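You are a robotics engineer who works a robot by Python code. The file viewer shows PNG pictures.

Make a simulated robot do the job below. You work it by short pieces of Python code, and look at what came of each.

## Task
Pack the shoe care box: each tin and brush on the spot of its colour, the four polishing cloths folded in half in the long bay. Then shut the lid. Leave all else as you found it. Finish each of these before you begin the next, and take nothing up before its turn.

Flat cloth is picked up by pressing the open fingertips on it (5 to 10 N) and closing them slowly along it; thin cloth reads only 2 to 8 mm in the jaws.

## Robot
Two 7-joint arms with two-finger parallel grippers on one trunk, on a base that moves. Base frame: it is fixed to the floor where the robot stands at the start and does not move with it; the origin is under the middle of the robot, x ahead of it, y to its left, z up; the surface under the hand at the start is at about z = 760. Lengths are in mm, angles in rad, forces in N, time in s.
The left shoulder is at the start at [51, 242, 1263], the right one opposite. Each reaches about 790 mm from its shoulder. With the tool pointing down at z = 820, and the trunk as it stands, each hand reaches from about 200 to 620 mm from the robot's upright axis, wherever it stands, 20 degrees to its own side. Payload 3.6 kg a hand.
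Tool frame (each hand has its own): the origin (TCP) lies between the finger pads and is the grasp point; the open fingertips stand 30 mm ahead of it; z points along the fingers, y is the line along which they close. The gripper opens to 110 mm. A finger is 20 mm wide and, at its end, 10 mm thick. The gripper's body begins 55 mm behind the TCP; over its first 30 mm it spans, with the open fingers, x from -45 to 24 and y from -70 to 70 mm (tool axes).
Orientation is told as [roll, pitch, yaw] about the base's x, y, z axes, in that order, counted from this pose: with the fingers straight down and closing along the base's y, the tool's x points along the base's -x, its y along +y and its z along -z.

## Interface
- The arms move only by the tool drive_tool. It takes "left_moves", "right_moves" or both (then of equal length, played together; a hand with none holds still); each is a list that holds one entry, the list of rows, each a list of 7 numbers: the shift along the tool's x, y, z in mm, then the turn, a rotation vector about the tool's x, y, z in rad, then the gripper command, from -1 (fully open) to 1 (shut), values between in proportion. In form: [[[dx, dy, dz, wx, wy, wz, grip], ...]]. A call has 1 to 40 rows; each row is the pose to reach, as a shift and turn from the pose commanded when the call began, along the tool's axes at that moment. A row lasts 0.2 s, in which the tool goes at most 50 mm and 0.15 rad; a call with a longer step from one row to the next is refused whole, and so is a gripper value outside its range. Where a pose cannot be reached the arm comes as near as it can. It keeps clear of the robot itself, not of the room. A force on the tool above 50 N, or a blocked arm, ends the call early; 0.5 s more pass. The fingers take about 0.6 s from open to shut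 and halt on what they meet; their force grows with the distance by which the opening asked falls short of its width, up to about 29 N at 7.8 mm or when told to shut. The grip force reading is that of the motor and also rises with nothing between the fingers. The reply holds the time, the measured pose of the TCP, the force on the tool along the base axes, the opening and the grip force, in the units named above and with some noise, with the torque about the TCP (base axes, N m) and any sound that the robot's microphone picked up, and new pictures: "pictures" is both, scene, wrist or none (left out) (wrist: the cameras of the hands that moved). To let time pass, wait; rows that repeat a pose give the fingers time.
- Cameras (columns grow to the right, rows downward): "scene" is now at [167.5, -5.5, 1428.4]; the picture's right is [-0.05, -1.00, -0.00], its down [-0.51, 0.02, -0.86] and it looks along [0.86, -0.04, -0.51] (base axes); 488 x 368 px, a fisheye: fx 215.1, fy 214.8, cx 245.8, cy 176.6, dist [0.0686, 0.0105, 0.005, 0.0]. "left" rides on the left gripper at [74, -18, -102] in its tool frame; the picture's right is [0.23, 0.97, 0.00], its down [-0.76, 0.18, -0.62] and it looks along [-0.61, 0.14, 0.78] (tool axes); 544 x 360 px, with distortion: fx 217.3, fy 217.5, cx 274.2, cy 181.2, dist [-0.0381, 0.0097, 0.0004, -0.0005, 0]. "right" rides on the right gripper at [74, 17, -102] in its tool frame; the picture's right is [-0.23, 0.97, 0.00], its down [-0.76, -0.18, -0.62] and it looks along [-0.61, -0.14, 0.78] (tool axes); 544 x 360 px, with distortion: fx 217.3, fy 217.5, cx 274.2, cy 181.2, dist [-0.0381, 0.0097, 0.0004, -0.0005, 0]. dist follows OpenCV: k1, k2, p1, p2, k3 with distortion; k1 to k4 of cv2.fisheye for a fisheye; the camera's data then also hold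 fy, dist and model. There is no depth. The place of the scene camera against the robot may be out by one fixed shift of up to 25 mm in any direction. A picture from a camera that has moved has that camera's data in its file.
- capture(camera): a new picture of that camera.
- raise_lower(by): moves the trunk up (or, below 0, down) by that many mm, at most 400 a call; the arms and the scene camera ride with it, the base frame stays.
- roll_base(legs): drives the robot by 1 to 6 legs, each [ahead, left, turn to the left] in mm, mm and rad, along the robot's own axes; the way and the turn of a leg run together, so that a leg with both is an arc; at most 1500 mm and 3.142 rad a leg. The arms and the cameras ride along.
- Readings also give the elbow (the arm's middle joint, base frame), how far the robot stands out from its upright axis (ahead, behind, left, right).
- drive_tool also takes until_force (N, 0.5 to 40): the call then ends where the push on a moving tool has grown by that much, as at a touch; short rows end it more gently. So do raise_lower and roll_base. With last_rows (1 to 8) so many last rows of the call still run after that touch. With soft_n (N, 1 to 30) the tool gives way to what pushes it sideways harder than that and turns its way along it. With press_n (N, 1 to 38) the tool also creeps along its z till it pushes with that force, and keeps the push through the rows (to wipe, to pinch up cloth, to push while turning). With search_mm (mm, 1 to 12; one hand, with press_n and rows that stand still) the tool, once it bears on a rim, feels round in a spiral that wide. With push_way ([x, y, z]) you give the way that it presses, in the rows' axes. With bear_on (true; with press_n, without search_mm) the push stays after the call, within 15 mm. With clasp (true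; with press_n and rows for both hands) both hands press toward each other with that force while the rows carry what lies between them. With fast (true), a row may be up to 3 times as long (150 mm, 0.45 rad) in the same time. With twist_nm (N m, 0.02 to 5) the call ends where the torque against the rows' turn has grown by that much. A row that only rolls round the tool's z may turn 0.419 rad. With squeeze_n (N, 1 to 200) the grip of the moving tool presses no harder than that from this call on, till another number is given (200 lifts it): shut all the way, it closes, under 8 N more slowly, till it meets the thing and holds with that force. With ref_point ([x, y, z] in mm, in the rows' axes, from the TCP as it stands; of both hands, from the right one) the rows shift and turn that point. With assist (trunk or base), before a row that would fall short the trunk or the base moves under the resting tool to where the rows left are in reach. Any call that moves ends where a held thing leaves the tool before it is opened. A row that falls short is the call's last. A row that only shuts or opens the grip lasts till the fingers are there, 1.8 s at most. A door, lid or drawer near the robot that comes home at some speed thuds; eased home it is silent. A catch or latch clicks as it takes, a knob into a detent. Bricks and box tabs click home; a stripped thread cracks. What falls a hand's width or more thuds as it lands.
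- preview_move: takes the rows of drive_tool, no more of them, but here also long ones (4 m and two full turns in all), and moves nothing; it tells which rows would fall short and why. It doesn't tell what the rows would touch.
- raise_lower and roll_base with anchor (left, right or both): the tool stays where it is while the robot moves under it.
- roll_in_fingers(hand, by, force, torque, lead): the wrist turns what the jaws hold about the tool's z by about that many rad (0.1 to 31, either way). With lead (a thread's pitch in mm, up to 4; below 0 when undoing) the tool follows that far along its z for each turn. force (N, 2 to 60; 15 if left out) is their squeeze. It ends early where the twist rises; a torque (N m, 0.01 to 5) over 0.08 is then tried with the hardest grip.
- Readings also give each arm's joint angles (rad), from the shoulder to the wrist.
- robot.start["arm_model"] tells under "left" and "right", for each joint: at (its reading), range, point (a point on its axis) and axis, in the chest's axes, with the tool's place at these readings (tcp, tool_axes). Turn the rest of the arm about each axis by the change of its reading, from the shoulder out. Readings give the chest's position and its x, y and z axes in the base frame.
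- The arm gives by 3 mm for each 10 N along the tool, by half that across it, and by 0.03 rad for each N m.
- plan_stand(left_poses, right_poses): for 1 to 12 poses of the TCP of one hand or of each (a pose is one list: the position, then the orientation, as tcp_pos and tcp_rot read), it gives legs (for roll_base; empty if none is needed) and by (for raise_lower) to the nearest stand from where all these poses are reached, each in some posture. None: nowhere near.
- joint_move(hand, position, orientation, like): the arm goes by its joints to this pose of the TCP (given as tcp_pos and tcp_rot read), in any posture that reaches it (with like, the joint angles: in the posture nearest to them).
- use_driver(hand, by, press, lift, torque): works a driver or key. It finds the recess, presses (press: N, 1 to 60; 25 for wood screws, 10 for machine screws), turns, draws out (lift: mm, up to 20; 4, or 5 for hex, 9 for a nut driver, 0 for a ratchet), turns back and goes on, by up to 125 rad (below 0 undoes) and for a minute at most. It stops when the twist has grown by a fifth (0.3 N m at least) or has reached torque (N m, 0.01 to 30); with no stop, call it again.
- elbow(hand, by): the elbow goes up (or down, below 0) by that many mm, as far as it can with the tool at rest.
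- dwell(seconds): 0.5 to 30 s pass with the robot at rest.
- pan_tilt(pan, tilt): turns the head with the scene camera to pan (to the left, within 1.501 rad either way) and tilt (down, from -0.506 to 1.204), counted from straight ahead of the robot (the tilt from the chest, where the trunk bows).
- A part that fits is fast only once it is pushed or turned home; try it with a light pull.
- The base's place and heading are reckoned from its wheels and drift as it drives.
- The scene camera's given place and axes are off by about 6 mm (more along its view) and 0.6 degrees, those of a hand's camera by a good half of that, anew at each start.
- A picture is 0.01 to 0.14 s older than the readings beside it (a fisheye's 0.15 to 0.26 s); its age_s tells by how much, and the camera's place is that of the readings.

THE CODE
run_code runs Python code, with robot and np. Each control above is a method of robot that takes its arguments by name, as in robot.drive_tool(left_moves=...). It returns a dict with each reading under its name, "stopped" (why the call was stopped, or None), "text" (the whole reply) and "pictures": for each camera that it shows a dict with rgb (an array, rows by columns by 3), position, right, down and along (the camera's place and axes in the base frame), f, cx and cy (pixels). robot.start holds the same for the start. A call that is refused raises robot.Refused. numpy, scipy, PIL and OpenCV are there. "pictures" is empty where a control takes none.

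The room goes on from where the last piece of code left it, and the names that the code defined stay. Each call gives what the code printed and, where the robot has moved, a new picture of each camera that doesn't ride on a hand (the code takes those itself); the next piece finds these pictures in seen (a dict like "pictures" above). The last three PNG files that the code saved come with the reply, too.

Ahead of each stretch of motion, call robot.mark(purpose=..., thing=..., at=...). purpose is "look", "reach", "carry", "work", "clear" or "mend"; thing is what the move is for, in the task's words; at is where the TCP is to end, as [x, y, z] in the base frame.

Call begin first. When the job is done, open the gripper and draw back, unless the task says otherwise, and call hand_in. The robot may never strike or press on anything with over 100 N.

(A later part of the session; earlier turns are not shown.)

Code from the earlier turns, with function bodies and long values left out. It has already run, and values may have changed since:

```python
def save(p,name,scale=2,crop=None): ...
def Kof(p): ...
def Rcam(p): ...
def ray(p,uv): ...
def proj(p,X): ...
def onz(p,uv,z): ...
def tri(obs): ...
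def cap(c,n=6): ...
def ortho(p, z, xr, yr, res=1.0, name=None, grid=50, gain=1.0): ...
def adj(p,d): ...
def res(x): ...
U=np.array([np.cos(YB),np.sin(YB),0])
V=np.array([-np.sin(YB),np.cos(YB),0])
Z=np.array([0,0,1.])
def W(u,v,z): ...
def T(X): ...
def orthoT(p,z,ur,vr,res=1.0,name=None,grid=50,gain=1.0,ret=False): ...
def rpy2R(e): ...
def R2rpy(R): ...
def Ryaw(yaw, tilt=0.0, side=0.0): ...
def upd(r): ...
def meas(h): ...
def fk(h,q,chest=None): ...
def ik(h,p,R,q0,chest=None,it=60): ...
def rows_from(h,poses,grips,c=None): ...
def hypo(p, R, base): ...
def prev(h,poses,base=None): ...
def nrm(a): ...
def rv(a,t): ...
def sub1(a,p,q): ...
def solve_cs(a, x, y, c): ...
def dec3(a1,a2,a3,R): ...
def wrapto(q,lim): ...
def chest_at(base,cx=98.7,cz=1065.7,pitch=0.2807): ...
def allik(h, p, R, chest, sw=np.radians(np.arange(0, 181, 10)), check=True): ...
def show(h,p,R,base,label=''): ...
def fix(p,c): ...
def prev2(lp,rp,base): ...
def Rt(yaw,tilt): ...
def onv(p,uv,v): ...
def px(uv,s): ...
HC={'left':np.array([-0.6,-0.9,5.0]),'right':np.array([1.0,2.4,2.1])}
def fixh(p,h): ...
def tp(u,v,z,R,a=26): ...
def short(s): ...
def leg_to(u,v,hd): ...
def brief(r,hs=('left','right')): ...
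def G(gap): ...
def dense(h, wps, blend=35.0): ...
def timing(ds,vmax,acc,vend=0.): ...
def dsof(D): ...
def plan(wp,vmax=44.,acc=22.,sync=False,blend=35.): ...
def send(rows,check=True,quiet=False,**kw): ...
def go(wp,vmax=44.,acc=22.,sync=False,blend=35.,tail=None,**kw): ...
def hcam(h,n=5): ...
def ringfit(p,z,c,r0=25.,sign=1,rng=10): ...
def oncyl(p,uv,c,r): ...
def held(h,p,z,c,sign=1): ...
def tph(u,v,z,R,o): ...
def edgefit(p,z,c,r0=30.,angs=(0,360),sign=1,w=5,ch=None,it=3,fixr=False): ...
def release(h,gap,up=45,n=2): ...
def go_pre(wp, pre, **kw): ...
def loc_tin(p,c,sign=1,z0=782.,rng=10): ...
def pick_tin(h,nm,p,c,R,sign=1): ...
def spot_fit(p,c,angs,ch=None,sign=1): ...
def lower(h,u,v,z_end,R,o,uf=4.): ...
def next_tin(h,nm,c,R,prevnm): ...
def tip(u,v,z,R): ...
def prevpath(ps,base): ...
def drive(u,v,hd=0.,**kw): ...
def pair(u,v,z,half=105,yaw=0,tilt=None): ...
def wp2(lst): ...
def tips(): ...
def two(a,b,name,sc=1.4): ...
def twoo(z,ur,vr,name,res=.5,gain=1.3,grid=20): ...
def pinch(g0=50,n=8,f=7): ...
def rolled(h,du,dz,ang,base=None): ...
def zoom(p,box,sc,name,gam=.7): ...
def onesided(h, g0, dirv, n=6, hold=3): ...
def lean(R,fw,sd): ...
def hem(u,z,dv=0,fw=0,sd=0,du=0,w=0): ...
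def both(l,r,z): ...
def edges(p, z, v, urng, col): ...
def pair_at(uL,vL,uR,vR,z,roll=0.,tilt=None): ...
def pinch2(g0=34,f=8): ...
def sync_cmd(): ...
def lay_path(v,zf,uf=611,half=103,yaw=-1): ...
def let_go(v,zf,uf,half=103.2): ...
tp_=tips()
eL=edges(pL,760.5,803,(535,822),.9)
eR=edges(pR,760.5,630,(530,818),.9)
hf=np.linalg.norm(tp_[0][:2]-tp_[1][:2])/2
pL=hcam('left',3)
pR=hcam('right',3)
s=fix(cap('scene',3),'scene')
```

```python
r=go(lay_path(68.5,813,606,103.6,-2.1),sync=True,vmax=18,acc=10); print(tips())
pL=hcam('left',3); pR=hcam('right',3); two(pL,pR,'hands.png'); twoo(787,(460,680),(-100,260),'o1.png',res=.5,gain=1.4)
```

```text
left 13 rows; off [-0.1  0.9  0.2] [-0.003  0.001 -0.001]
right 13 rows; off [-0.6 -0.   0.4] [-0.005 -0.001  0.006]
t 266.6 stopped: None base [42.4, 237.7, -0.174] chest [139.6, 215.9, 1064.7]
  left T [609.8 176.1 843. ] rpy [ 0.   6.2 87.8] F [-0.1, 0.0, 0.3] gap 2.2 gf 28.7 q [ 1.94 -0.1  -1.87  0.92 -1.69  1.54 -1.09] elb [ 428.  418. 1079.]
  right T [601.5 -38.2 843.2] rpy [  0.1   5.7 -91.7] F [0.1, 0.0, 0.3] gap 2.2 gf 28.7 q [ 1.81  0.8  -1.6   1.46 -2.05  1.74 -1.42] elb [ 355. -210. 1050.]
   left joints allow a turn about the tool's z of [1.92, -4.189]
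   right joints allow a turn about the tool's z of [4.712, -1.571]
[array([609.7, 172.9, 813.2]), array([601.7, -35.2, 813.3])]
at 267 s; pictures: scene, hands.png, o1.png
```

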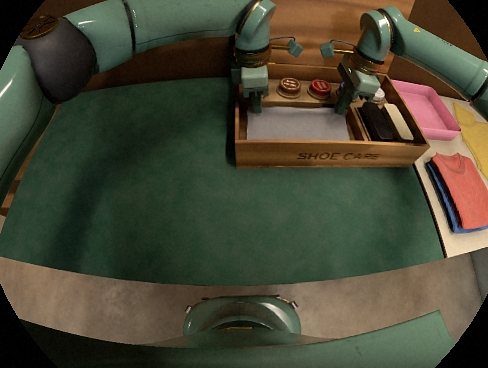

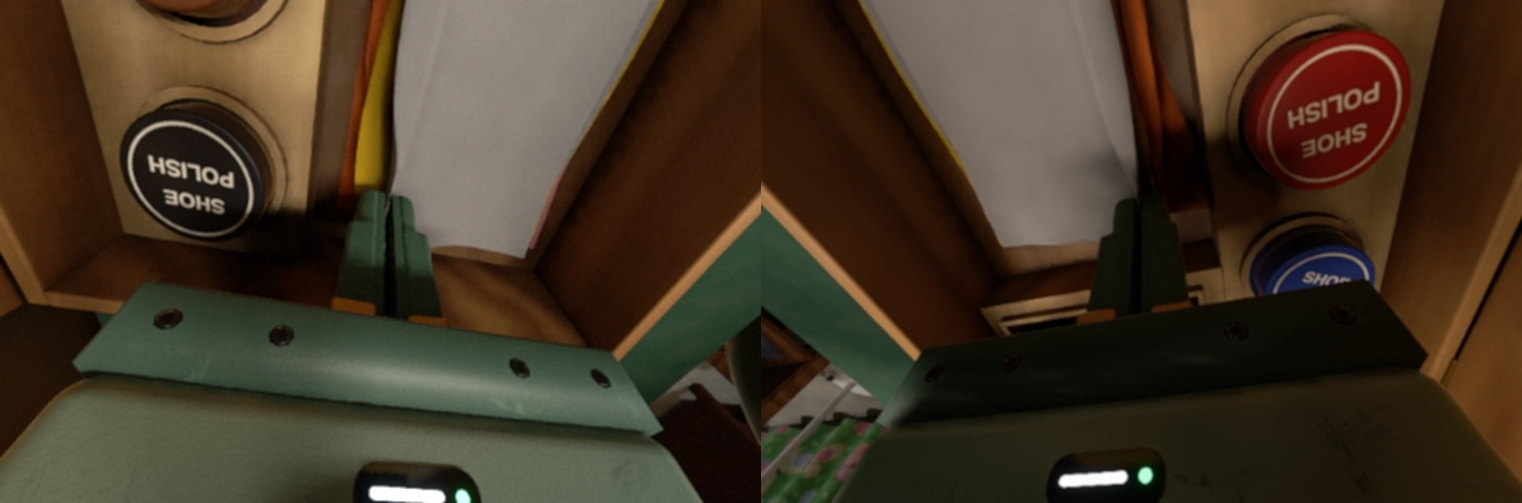

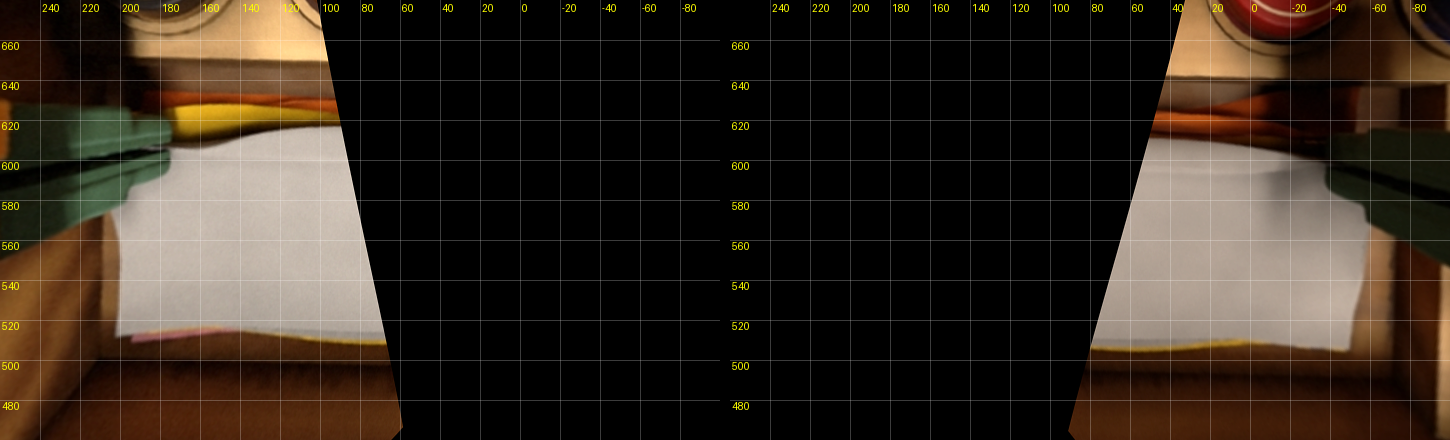

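```python
robot.mark(purpose='clear',thing='grey cloth',at=list(pair(570,78,895)[0][0]))
go_pre(wp2([(pair(620,68.5,821,half=103.6,yaw=-2),G(18),8),(pair(622,68.5,855,half=103.6,yaw=-2),G(24),20),(pair(580,70,905,half=110,yaw=-2),G(34))]),{'left':[G(16),G(18)],'right':[G(16),G(18)]},sync=True,vmax=28,acc=12)
pL=hcam('left',5); pR=hcam('right',5); two(pL,pR,'hands.png'); twoo(790,(460,680),(-100,260),'o1.png',res=.5,gain=1.2)
s=fix(cap('scene',6),'scene'); save(s,'scene.png',5,(210,30,440,190))
```

```text
left 9 rows; off [ 0.6  1.  -0.2] [ 0.001 -0.002 -0.003]
right 9 rows; off [-0.3 -0.4  0.5] [ 0.002 -0.002 -0.002]
t 269.1 stopped: None base [42.4, 237.7, -0.174] chest [139.8, 216.1, 1064.7]
  left T [584.6 184.1 934.6] rpy [-0.1  5.9 87.8] F [0.2, -0.2, 0.2] gap 34.2 gf 0.1 q [ 2.14 -0.01 -1.82  1.1  -1.65  1.66 -1.04] elb [ 422.  443. 1140.]
  right T [575.7 -43.4 935.3] rpy [  0.1   6.1 -92.1] F [-0.2, -0.1, 0.2] gap 34.2 gf 0.1 q [ 2.01  0.87 -1.6   1.58 -2.02  1.94 -1.46] elb [ 337. -228. 1094.]
   left joints allow a turn about the tool's z of [1.92, -4.014]
   right joints allow a turn about the tool's z of [4.887, -1.571]
at 269 s; pictures: scene, hands.png, o1.png, scene.png
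```

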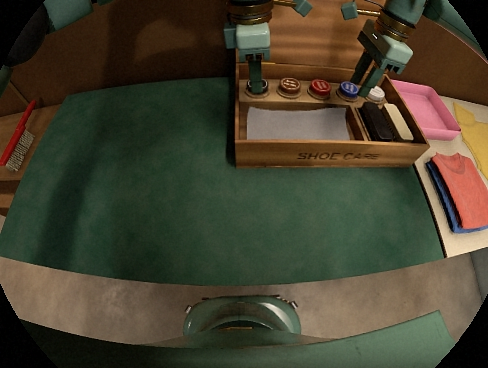

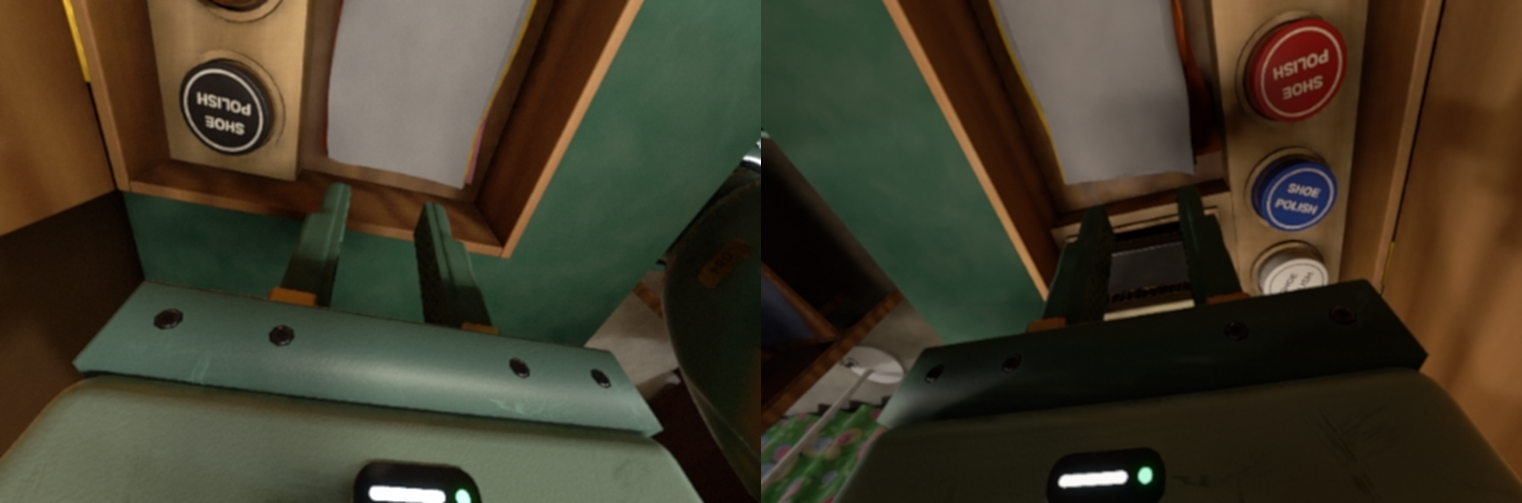

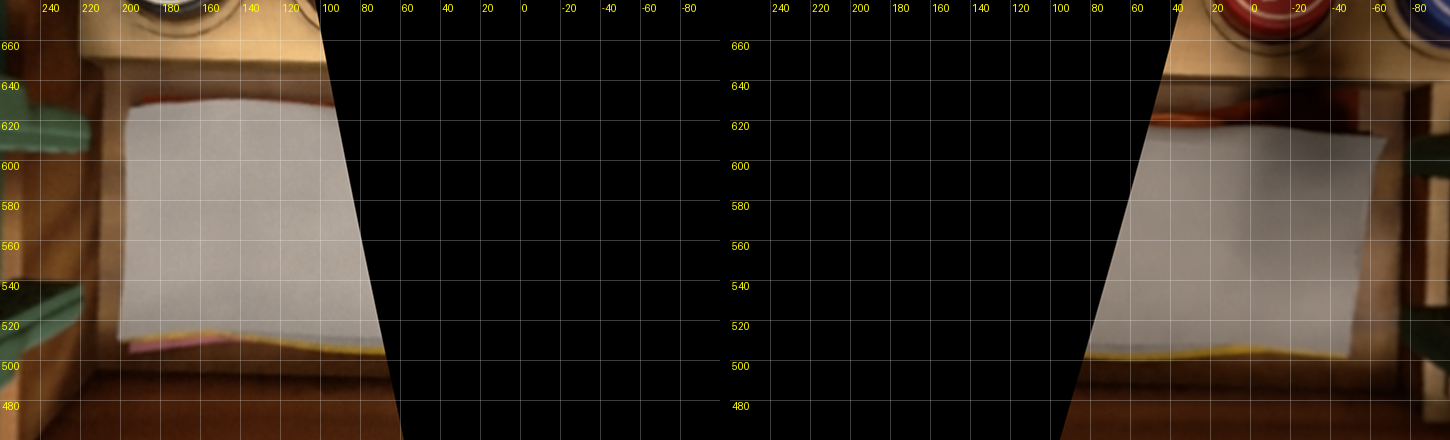

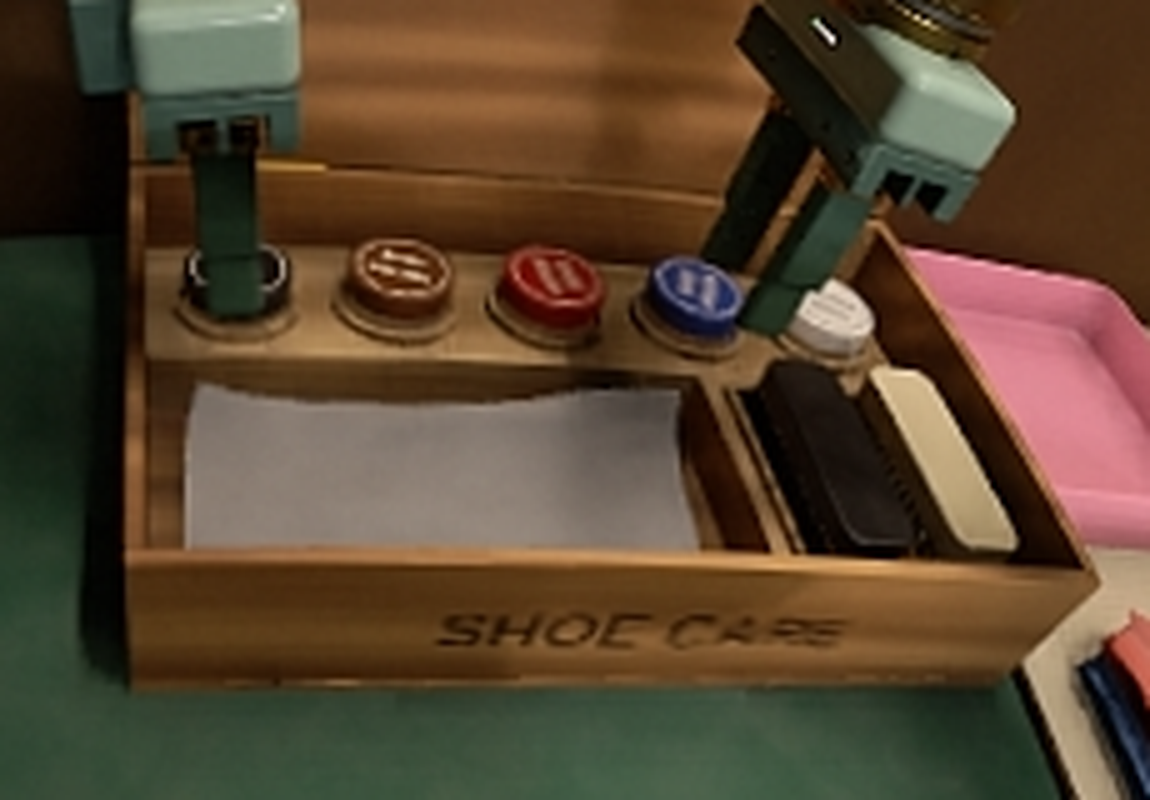

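```python
for n,uv in dict(FL=(128,553),FR=(1099,568),BL=(135,170),BR=(878,224)).items(): print(n,T(onz(s,px(uv,5)+[210,30],847.5)))
def Rl(phi,psi=0.,yaw=-2.):
    # right hand, closing in the upright plane; phi: fingers from down to forward; psi: turn about the closing axis (fingers to the left)
    return rv(Z,np.radians(yaw))@rv(V,np.radians(-phi))@rv(U,np.radians(psi))@Rt(-90,0)
print(T(Rl(55,20)[:,2]),T(Rl(55,20)[:,1]))
robot.mark(purpose='reach',thing='lid',at=list(tip(820,-5,1120,Rl(55))[0]))
go({'left':[(W(540,260,975),Rt(85,-4),G(34),50),(W(430,540,960),Rt(70,0),G(50))],
    'right':[tip(610,-30,1010,Rl(25))+(G(60),60),tip(700,-8,1135,Rl(55))+(G(85),)]})
r=upd(robot.pan_tilt(pan=-0.3,tilt=0.45))
s=fix(cap('scene',6),'scene'); save(s,'scene.png',3); pR=hcam('right',6); save(pR,'right.png',2.4)
```

```text
FL [486.666 221.8   847.5  ]
FR [ 478.597 -234.487  847.5  ]
BL [757.042 213.339 847.5  ]
BR [ 744.521 -233.977  847.5  ]
[ 0.781  0.315 -0.539] [ 0.573 -0.02   0.819]
left 12 rows; off [-0.2  0.3 -0.7] [-0.002  0.003 -0.001]
right 12 rows; off [-0.8  0.5  0.5] [-0.005  0.001  0.001]
t 272.0 stopped: None base [42.4, 237.7, -0.174] chest [139.6, 216.1, 1064.7]
  left T [429.8 540.3 959.3] rpy [ 0.1  0.2 70. ] F [-0.1, -0.2, 0.2] gap 49.3 gf 0.0 q [ 2.56  1.19 -2.06  2.19 -1.88  1.92 -1.6 ] elb [ 239.  757. 1140.]
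  right T [ 674.7   -6.7 1152.7] rpy [ 55.   -0.3 -92. ] F [-0.9, -0.2, 0.9] gap 84.0 gf 0.1 q [ 2.23  0.77 -1.45  1.66 -2.51  1.61 -1.12] elb [ 342. -203. 1154.]
   left joints allow a turn about the tool's z of [1.396, -4.712]
   right joints allow a turn about the tool's z of [4.363, -2.094]
at 273 s; pictures: scene, scene.png, right.png
```

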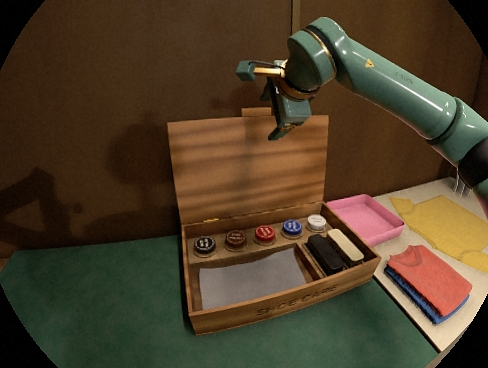

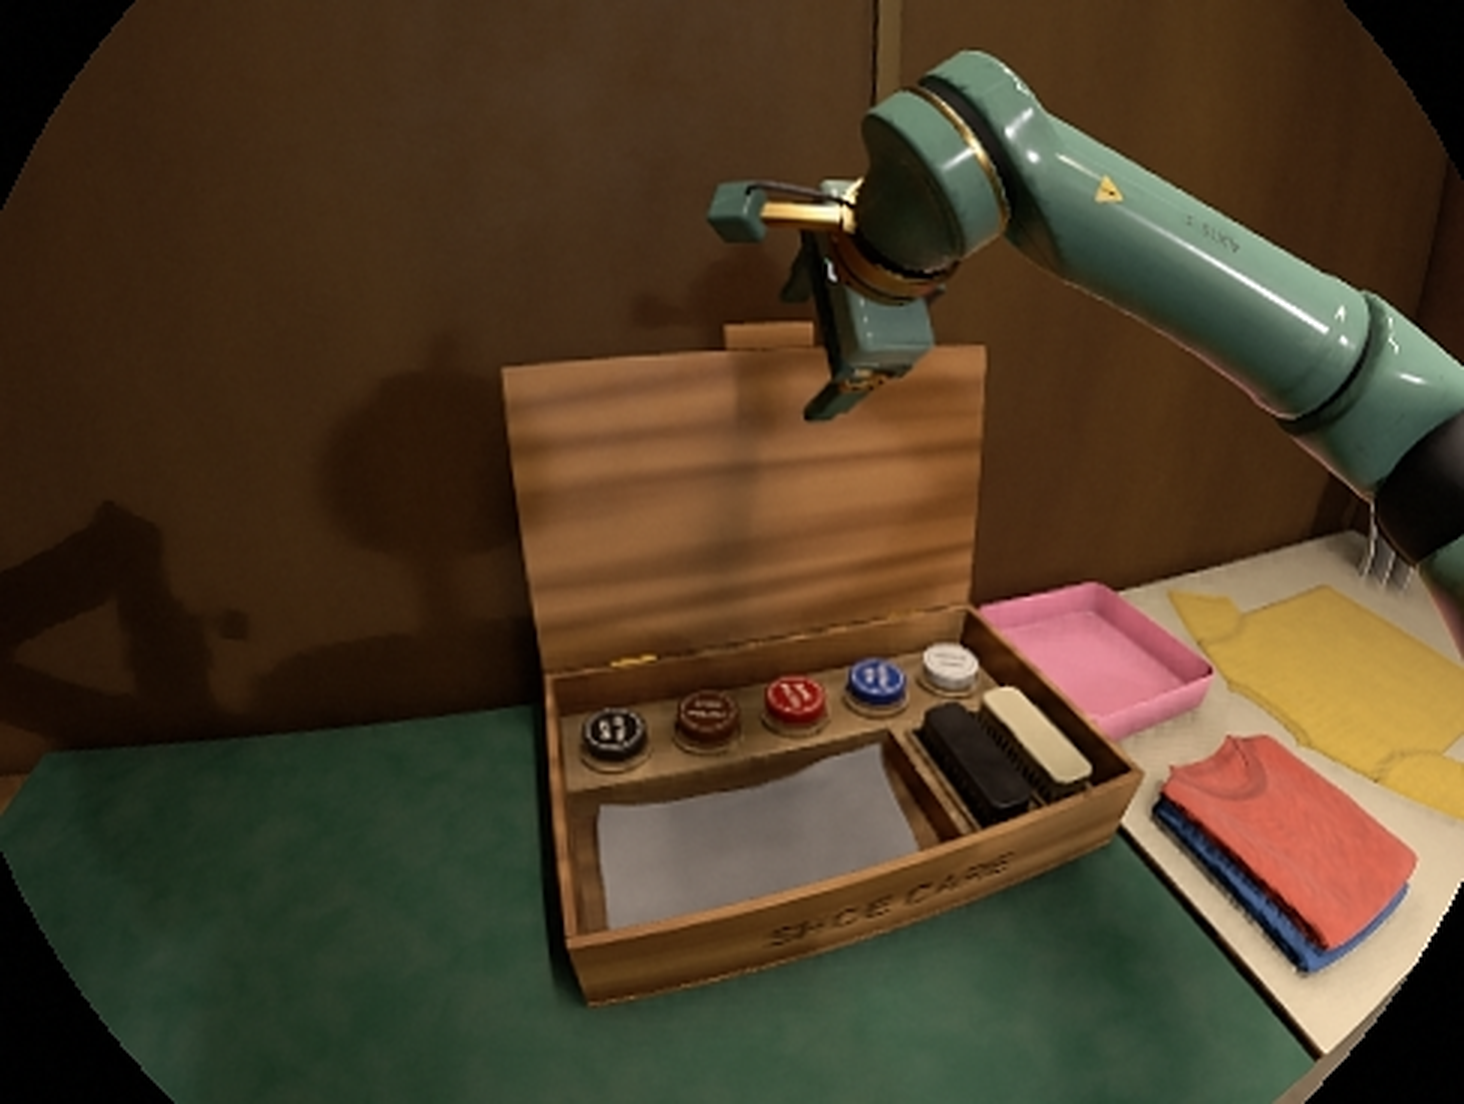

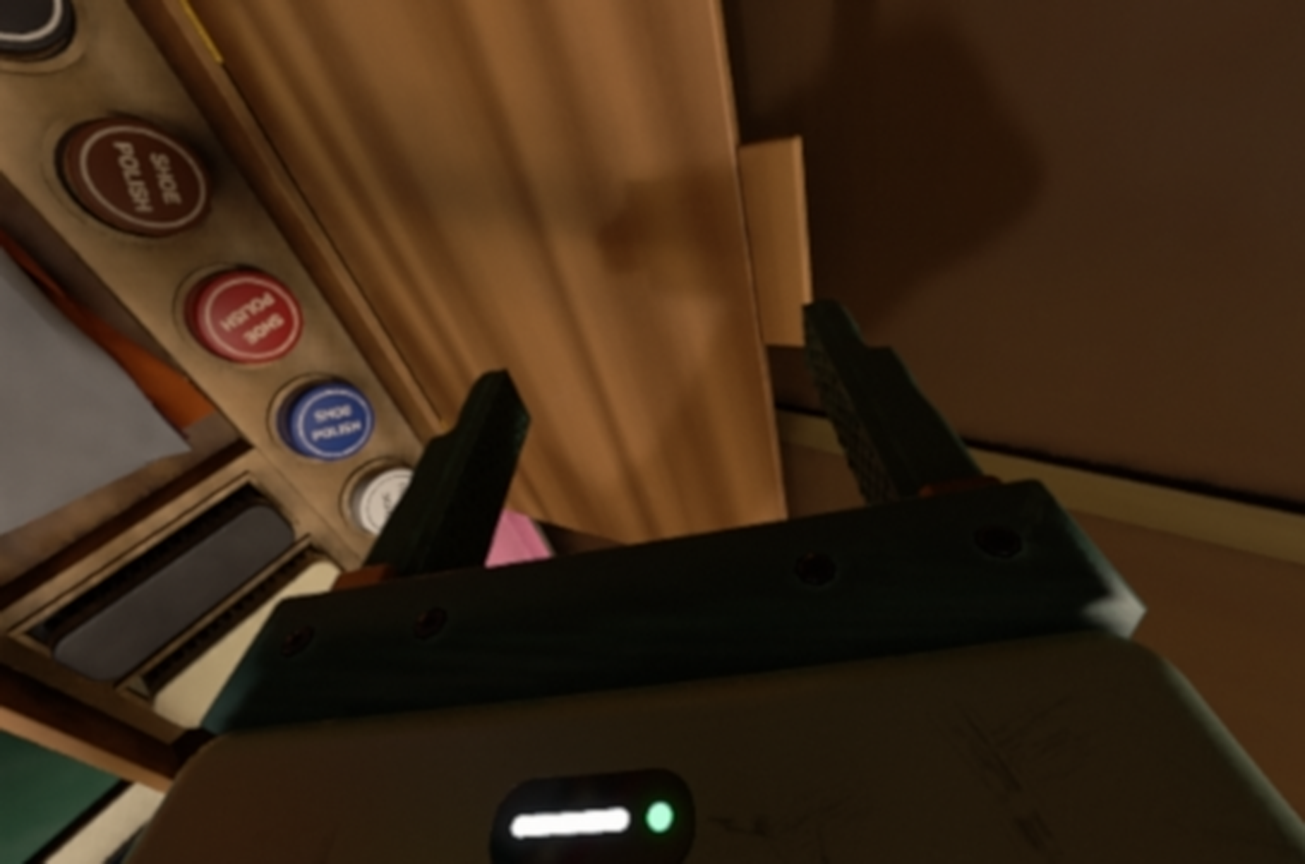

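```python
zoom(pR,(280,30,380,170),8,'right.png'); zoom(s,(225,95,290,130),16,'scene.png')
for n,(a,b) in dict(tabTL=((725,325),(797,139)),tabBL=((726,350),(739,147)),tabBR=((814,346),(766,345)),hingeL=((657,657),(221,63))).items():
    X,e=tri([(s,px(a,3)),(pR,px(b,2.4))]); print(n,T(X).round(1),e)
print('lidTL',T(onv(s,px((503,368),3),212)),'lidTR',T(onv(s,px((986,346),3),-239)))
for n,uv in dict(FL=(567,939),FR=(1143,773),BL=(545,675),BR=(968,603)).items(): print(n,T(onz(s,px(uv,3),847.5)))
# batten on the wall: a line in both pictures
def plane(p,a,b): n=nrm(np.cross(ray(p,a),ray(p,b))); return n,n@p['position']
n1,d1=plane(s,px((877,2),3),px((875,95),3)); n2,d2=plane(pR,px((975,443),2.4),px((1300,508),2.4))
for z in (1100,1200): print(T(np.linalg.solve(np.array([n1,n2,Z]),[d1,d2,z])))
print([ringfit(pR,827,c,r0=23.4,rng=14)[0] for c in [(695,82),(693,-3),(690,-88)]])
```

```text
tabTL [ 777.    29.2 1150.2] [array([0.7, 0.1]), array([ 0.4, -2.7])]
tabBL [ 777.6   28.3 1129.1] [array([0.6, 0.1]), array([ 0.2, -2.2])]
tabBR [ 772.9  -48.4 1130.9] [array([ 0.2, -0.1]), array([-0.2, -0.5])]
hingeL [747.4 105.9 853. ] [array([0.4, 0.1]), array([-0.3, -1.2])]
lidTL [ 780.644  212.    1127.806] lidTR [ 777.821 -239.    1127.924]
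FL [482.97  220.683 847.5  ]
FR [ 466.179 -233.713  847.5  ]
BL [755.209 213.59  847.5  ]
BR [ 745.49  -243.757  847.5  ]
[ 820.785 -123.256 1100.   ]
[ 819.252 -121.988 1200.   ]
[array([688.89,  69.43,  23.29]), array([686.41, -14.47,  23.27]), array([ 684.98, -100.1 ,   23.29])]
at 273 s; pictures: right.png, scene.png
```

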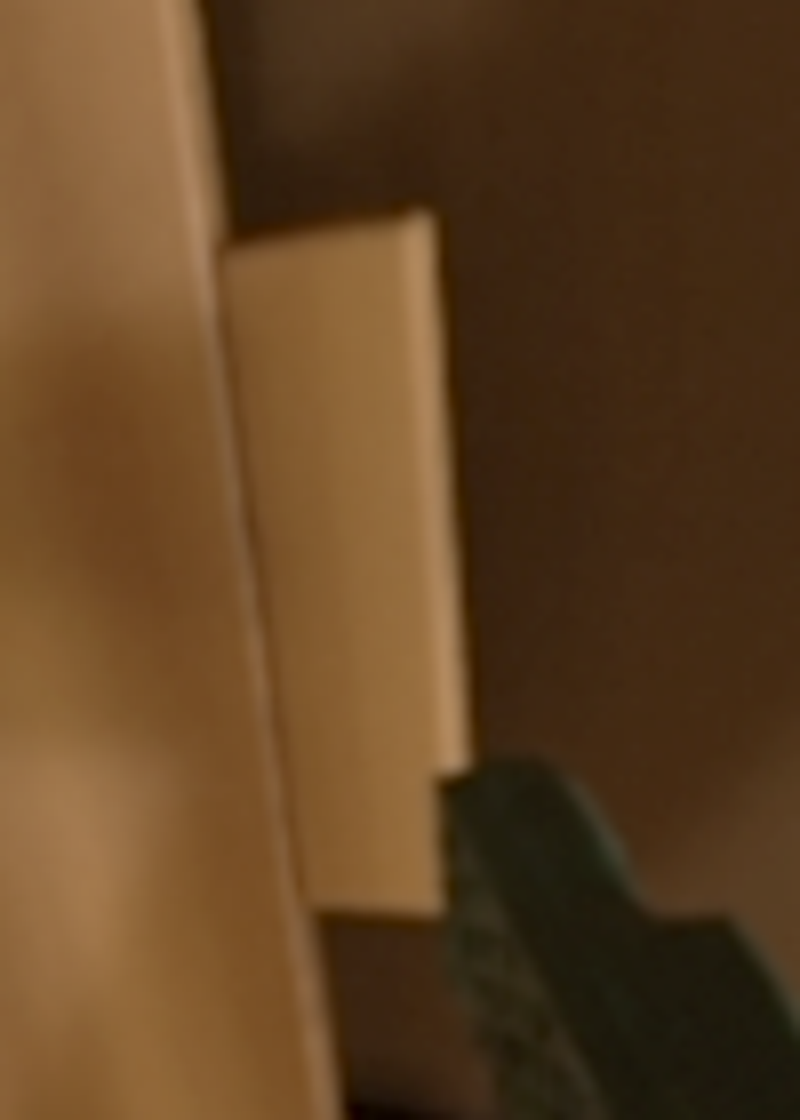

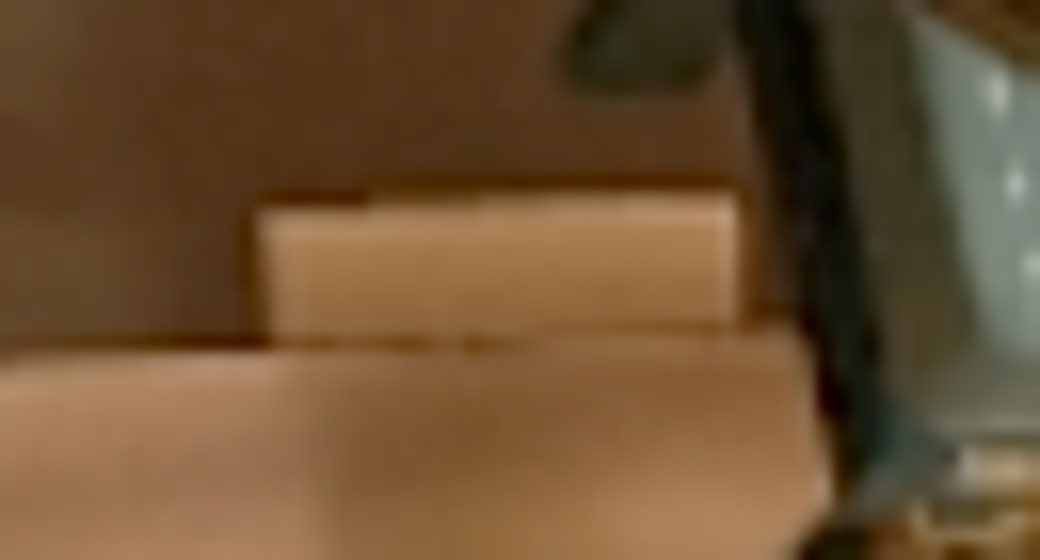

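```python
import inspect
ps=cap('scene',3)
save(ps,'s.png',2)
pr=cap('right',3)
save(pr,'r.png',2)
print(tips())
```

```text
[array([429.8, 540.4, 929.3]), array([ 699. ,   -7.6, 1135.2])]
at 273 s; pictures: s.png, r.png
```

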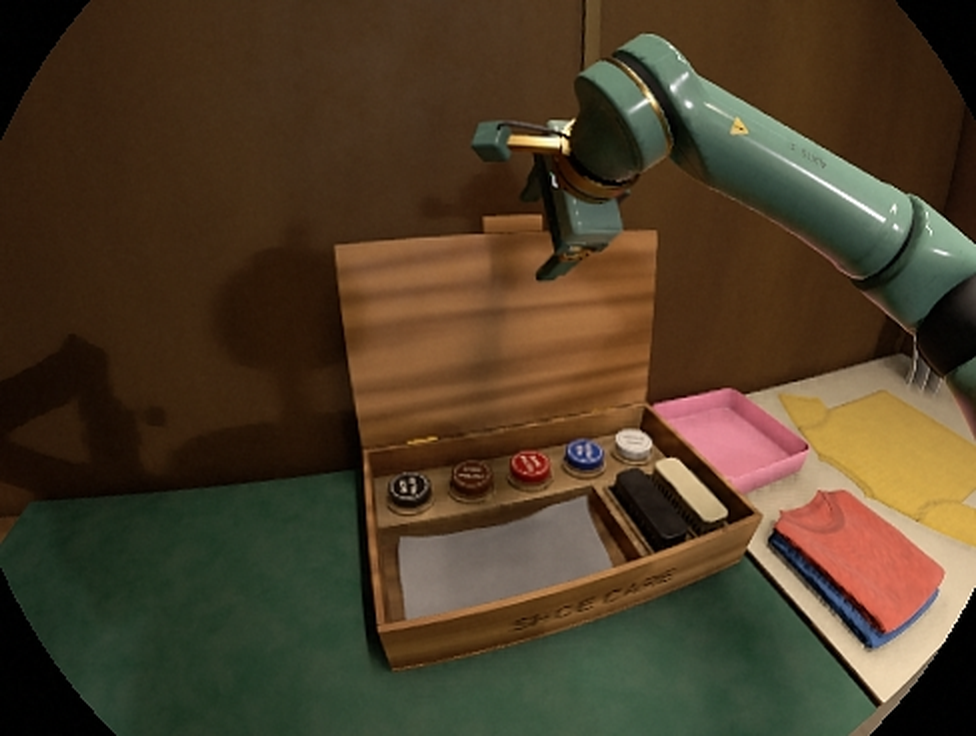

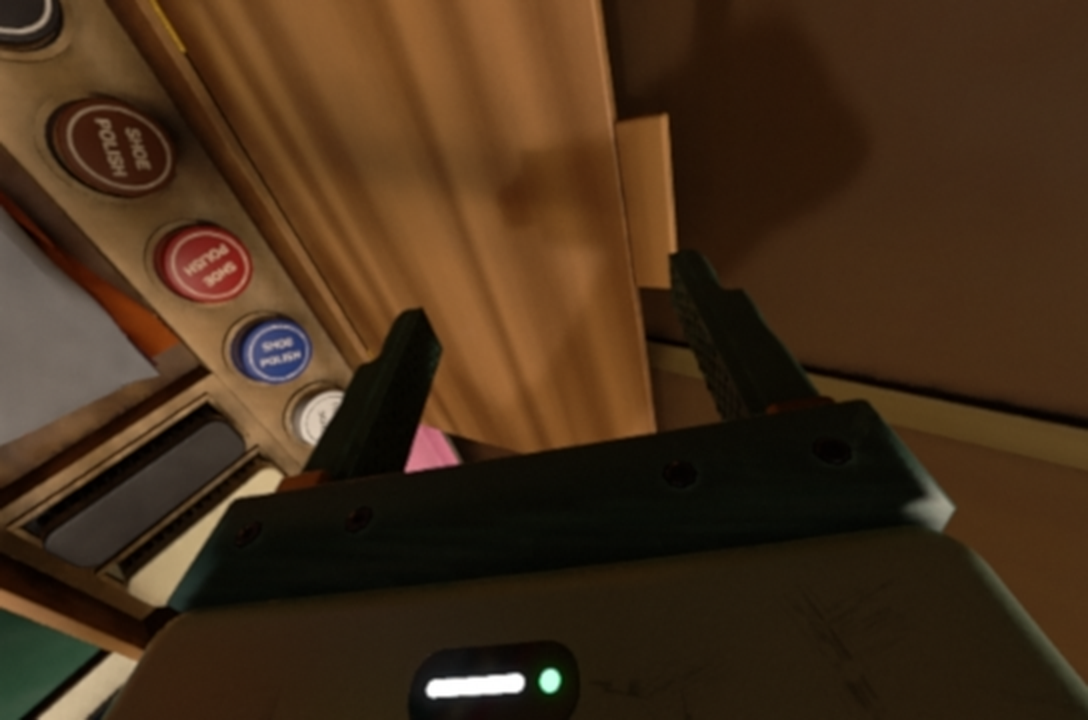

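```python
HG=np.array([744.5,-16.5,851.]); RT=300.; TH=7.
def inbox(a,b,z):  # a: away along the box, b: left along the box, from the hinge's middle
    c,s=np.cos(np.radians(-2)),np.sin(np.radians(-2))
    return (HG[0]+c*a-s*b,HG[1]+s*a+c*b,HG[2]+z)
def cage(th,phi,psi,gap,s,play,side='up',b=0.):
    t,f=np.radians(th),np.radians(phi)
    er=np.array([-np.cos(t),np.sin(t)]); n=np.array([np.sin(t),np.cos(t)])
    z=np.array([np.sin(f),-np.cos(f)]); y=np.array([np.cos(f),np.sin(f)])
    sc=s-10*np.sin(np.radians(abs(psi)))
    if side=='up': c=RT*er+TH*n+sc*z+(play-gap/2)*y
    else: c=RT*er+sc*z+(gap/2-play)*y
    lo=c-gap/2*y+(s-sc)*z; up=c+gap/2*y+(s-sc)*z
    info=dict(lo=(lo@er,lo@n),up=(up@er,up@n),upo=HG[0]+(up+10*y)[0],edge_lo=(RT*er-lo)@y,edge_up=(up-RT*er-TH*n)@y)
    return tip(*inbox(c[0],b,c[1]),Rl(phi,psi)),info
KEY=[(95.8,45,0,58,15,8),(88,45,0,46,17,0),(80,45,0,36,18,0),(70,46,0,28,18,0),(60,48,3,22,18,1),(50,50,10,19,18,3),(40,54,18,18,18,4),(30,58,26,18,18,4),(20,63,33,18,17,4),(10,67,38,18,15,4),(3,70,40,18,14,6),(0,70,40,18,14,6)]
P=[]
for k in KEY:
    p,i=cage(*k); P.append(p)
    wr=T(p[0]-190*p[1][:,2])
    print(k,T(p[0]+30*p[1][:,2]).round(0),{a:np.round(b,1).tolist() for a,b in i.items()},'wrist',np.linalg.norm(wr-[120,0,1060]).round())
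print(prev('right',P))
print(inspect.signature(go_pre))
```

```text
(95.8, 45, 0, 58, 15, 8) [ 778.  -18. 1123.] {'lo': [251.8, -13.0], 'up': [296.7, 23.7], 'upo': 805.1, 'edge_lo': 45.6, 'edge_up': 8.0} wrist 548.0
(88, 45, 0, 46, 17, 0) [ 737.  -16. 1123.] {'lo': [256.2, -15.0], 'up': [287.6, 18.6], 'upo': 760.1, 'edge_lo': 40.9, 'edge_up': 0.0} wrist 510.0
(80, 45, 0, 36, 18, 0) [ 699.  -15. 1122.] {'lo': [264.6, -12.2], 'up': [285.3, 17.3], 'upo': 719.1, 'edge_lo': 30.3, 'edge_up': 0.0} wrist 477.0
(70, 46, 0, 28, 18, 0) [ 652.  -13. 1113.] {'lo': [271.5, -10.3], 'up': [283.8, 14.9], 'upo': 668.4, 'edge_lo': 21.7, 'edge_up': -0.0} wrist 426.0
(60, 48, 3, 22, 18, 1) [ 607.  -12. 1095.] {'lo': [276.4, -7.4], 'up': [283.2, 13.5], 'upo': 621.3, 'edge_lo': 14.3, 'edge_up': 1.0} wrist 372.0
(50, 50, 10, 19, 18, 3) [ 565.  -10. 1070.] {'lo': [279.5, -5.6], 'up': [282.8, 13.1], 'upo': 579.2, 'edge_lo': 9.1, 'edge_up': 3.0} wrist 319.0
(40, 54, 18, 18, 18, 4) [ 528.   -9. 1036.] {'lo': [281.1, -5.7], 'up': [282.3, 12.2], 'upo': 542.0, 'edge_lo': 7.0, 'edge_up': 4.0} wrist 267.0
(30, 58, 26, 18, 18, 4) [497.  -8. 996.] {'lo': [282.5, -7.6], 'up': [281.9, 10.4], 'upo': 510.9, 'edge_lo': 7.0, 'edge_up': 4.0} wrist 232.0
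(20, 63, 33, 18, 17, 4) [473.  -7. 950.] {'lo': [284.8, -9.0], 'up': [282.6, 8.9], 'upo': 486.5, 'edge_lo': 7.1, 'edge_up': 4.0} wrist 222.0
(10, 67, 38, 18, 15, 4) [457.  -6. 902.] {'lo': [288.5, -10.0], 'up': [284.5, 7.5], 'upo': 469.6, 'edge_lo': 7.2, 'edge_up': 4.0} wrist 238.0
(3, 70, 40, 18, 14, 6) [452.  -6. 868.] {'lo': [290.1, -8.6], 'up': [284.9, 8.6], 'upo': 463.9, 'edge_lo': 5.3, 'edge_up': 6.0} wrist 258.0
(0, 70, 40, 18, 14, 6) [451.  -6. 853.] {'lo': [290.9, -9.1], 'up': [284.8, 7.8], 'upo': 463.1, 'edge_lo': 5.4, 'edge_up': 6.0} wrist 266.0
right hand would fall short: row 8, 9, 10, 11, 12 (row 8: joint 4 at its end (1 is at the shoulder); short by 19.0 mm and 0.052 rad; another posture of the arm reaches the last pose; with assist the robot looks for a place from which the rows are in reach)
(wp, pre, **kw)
at 273 s; pictures: scene
```

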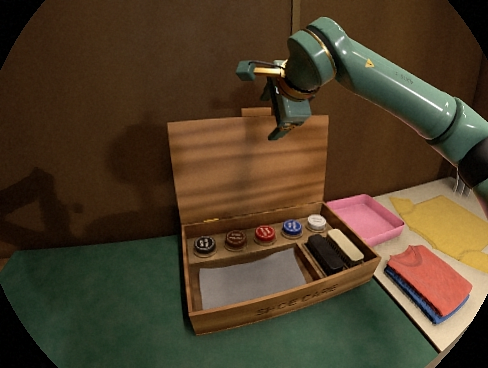

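```python
KEY=[(95.8,45,0,58,15,8,0),(88,45,3,46,17,0,0),(80,45,7,36,19,0,0),(70,45,14,28,20,0,-2),(60,46,22,23,21,1,-4),(50,48,30,21,21,3,-6),(40,52,37,20,21,4,-8),(30,56,43,20,20,5,-10),(20,60,46,20,18,6,-10),(10,64,46,20,16,7,-10),(3,66,46,20,14,8,-10),(0,66,46,20,14,8,-10)]
def cg(k): return cage(*k[:6],b=k[6])
P=[]
for k in KEY:
    p,i=cg(k); P.append(p)
    wr=T(p[0]-190*p[1][:,2])
    print(k,T(p[0]+30*p[1][:,2]).round(0),{a:np.round(b,1).tolist() for a,b in i.items()},'wrist',np.linalg.norm(wr-[120,0,1060]).round())
print(prev('right',P))
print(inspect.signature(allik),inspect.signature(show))
```

```text
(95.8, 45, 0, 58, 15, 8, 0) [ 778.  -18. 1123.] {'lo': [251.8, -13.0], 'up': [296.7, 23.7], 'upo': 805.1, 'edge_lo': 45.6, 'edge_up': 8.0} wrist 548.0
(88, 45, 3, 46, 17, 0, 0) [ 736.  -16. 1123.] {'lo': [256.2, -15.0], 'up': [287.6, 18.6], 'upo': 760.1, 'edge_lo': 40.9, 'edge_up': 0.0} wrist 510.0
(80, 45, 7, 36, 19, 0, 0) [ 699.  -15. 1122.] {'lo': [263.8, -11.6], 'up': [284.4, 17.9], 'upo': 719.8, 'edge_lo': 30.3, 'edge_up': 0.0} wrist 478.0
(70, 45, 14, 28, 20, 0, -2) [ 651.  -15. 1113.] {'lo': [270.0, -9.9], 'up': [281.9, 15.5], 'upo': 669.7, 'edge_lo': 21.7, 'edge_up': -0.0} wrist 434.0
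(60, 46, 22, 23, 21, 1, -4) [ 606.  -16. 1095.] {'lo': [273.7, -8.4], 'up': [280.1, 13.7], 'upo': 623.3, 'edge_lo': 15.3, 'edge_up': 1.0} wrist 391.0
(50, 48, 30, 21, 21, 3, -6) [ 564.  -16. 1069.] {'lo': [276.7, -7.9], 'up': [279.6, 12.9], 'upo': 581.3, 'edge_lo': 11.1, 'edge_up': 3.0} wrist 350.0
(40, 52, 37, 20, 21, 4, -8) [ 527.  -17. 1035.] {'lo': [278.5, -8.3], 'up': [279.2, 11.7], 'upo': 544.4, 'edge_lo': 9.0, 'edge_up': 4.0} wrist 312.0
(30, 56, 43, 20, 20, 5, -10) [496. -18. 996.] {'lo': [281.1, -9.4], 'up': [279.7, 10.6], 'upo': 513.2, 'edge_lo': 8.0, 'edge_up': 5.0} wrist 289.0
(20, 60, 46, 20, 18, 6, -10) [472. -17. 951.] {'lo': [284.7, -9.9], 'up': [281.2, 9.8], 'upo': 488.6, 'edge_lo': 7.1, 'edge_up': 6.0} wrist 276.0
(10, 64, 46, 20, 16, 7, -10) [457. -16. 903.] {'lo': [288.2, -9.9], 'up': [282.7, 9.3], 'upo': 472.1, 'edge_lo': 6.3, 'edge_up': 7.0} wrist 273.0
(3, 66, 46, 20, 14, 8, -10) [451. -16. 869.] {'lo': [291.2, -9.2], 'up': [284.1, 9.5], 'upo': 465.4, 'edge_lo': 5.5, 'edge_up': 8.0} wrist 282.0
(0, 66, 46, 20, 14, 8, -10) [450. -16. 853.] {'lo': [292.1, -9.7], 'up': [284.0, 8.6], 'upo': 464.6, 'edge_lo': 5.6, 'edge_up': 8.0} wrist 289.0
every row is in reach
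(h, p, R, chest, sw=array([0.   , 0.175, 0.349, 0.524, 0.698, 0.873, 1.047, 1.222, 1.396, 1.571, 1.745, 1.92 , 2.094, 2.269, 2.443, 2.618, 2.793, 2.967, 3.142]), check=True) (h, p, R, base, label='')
at 273 s; pictures: scene
```

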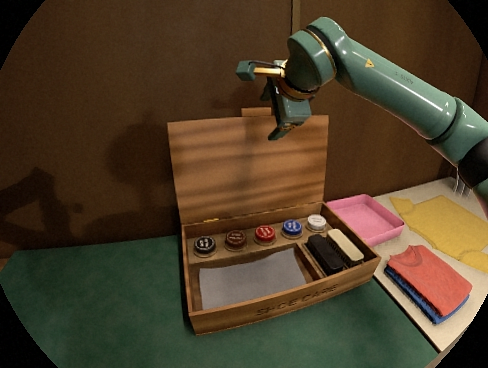

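```python
hook,_=cg(KEY[0])
robot.mark(purpose='reach',thing='lid',at=list(hook[0]))
via=tip(750,-16,1146,Rl(48))
r=go({'right':[(via[0],via[1],G(66),15),(hook[0],hook[1],G(58))]},vmax=25,acc=10)
print(tips())
pr2=hcam('right',4); save(pr2,'r.png',2)
ps=fix(cap('scene',3),'scene'); zoom(ps,(200,70,330,170),7,'s.png')
```

```text
right 7 rows; off [-0.4 -0.7  0.6] [0.    0.001 0.003]
t 275.0 stopped: None base [42.4, 237.7, -0.174] chest [139.7, 216.2, 1064.7]
  right T [ 755.9  -17.6 1145.1] rpy [ 44.9   0.  -91.8] F [-0.8, -0.6, 0.9] gap 58.0 gf 0.0 q [ 2.21  0.51 -1.46  1.04 -2.32  1.56 -1.45] elb [ 384. -133. 1164.]
   right joints allow a turn about the tool's z of [4.712, -1.571]
[array([429.9, 540.4, 929.3]), array([ 777. ,  -18.3, 1123.9])]
at 275 s; pictures: scene, r.png, s.png
```

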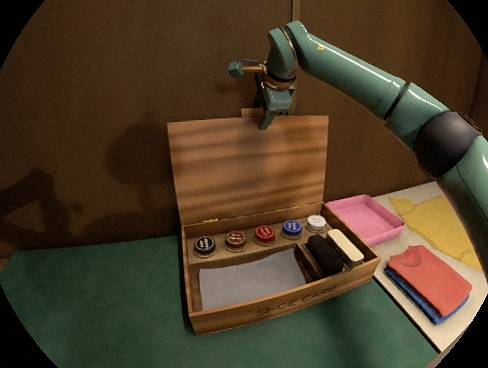

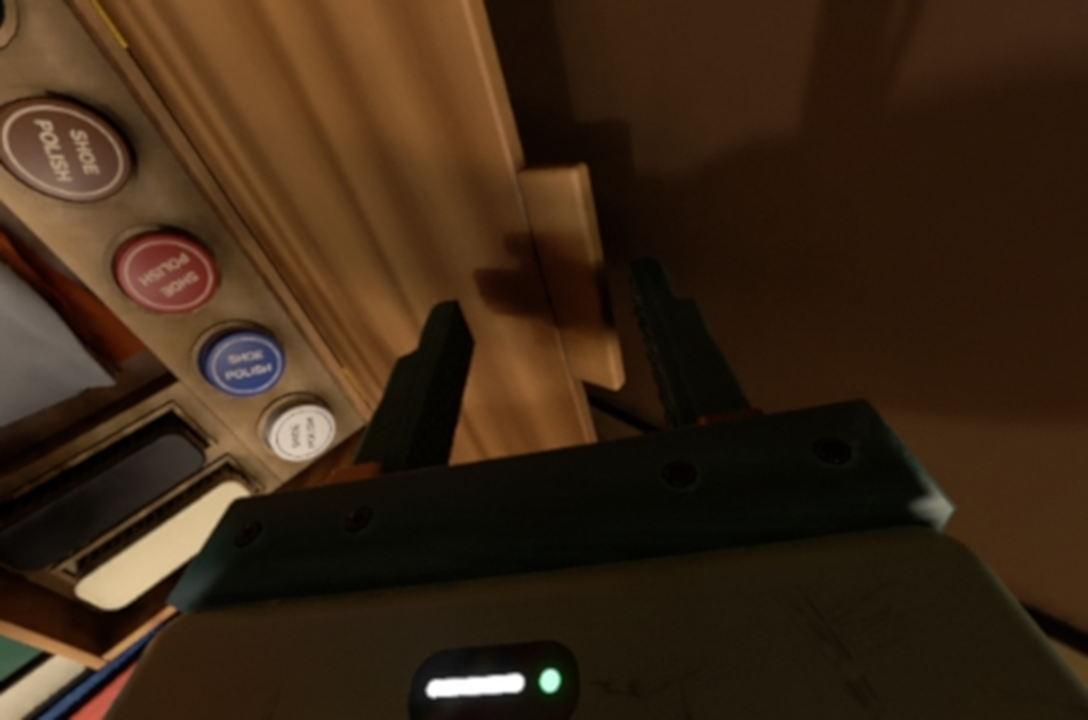

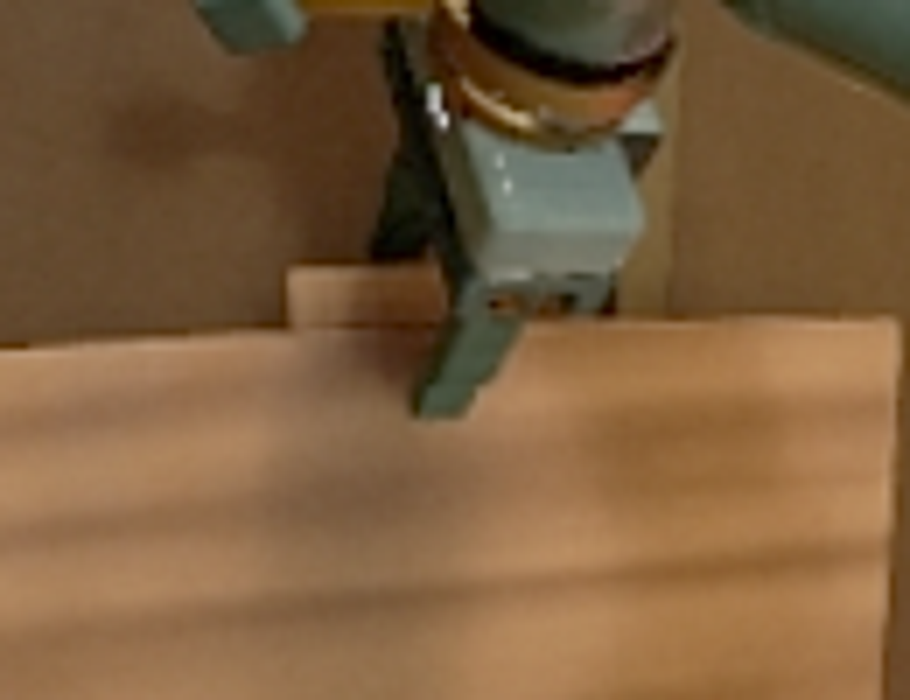

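```python
zoom(pr,(290,40,370,160),7,'a.png'); zoom(pr2,(245,65,345,215),6,'b.png')
```

```text
at 275 s; pictures: a.png, b.png
```

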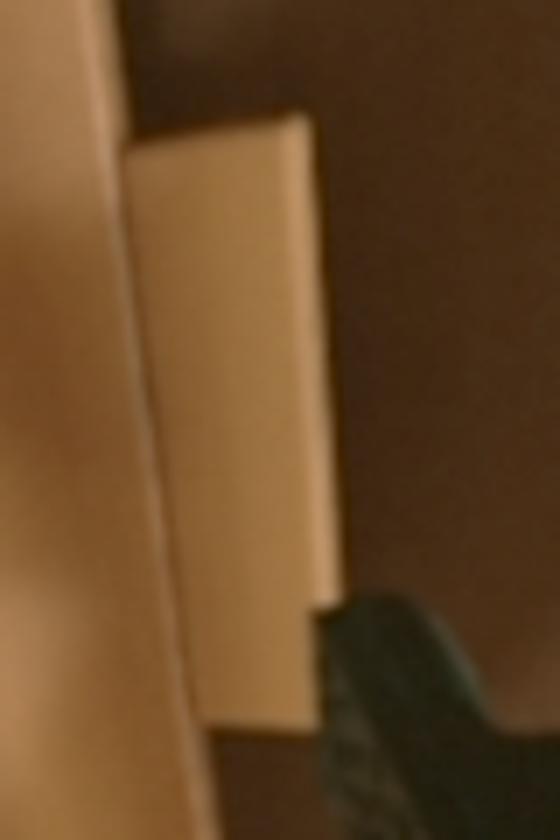

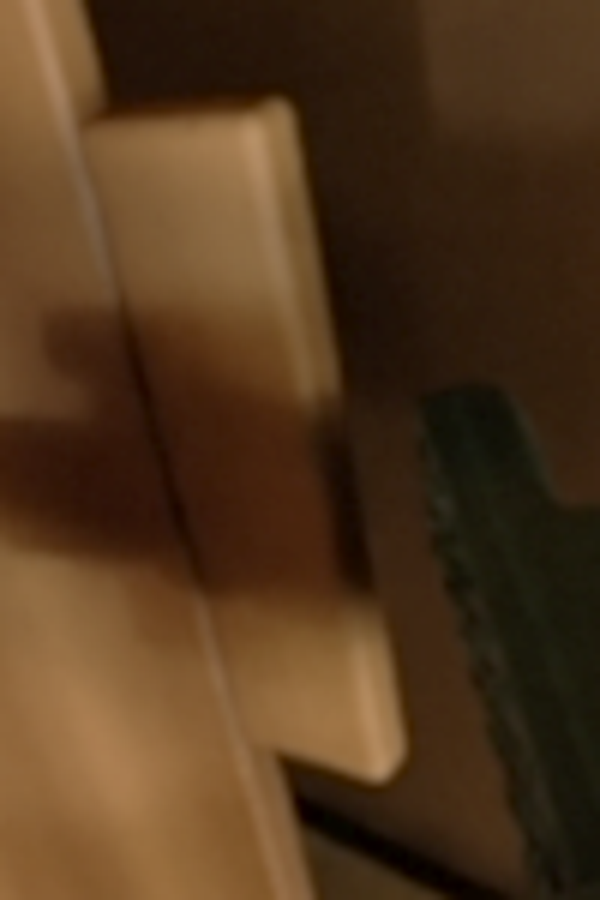

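```python
q1=fix(pr,'right'); q1['position']=q1['position']+Rl(55)@HC['right']
A=lambda x,y: px((x,y),7)+[290,40]
B=lambda x,y: px((x,y),6)+[245,65]
for nm,a,b in [('tab front top left',A(288,120),B(250,110)),('tab back top left',A(310,113),B(290,97)),('tab root left',A(124,153),B(82,126)),('tab root right',A(192,720),B(245,746))]:
    X,e=tri([(q1,a),(pr2,b)]); X=T(X); print(nm,X.round(1),e,'r',np.hypot(X[0]-HG[0],X[2]-HG[2]).round(1))
# hinge (brass) ends
zoom(pr,(55,0,115,50),10,'a.png'); zoom(pr2,(30,0,90,50),10,'b.png')
```

```text
tab front top left [ 783.4   26.2 1146.1] [array([0.1, 0.4]), array([-0.2, -0.6])] r 297.6
tab back top left [ 787.7   25.7 1146.8] [array([0.1, 0.4]), array([-0.2, -0.5])] r 299.0
tab root left [ 780.5   25.4 1126.6] [array([0.1, 0.2]), array([-0.1, -0.3])] r 278.0
tab root right [ 777.1  -51.6 1127.2] [array([0.5, 0.6]), array([-0.6, -0.8])] r 278.1
at 275 s; pictures: a.png, b.png
```

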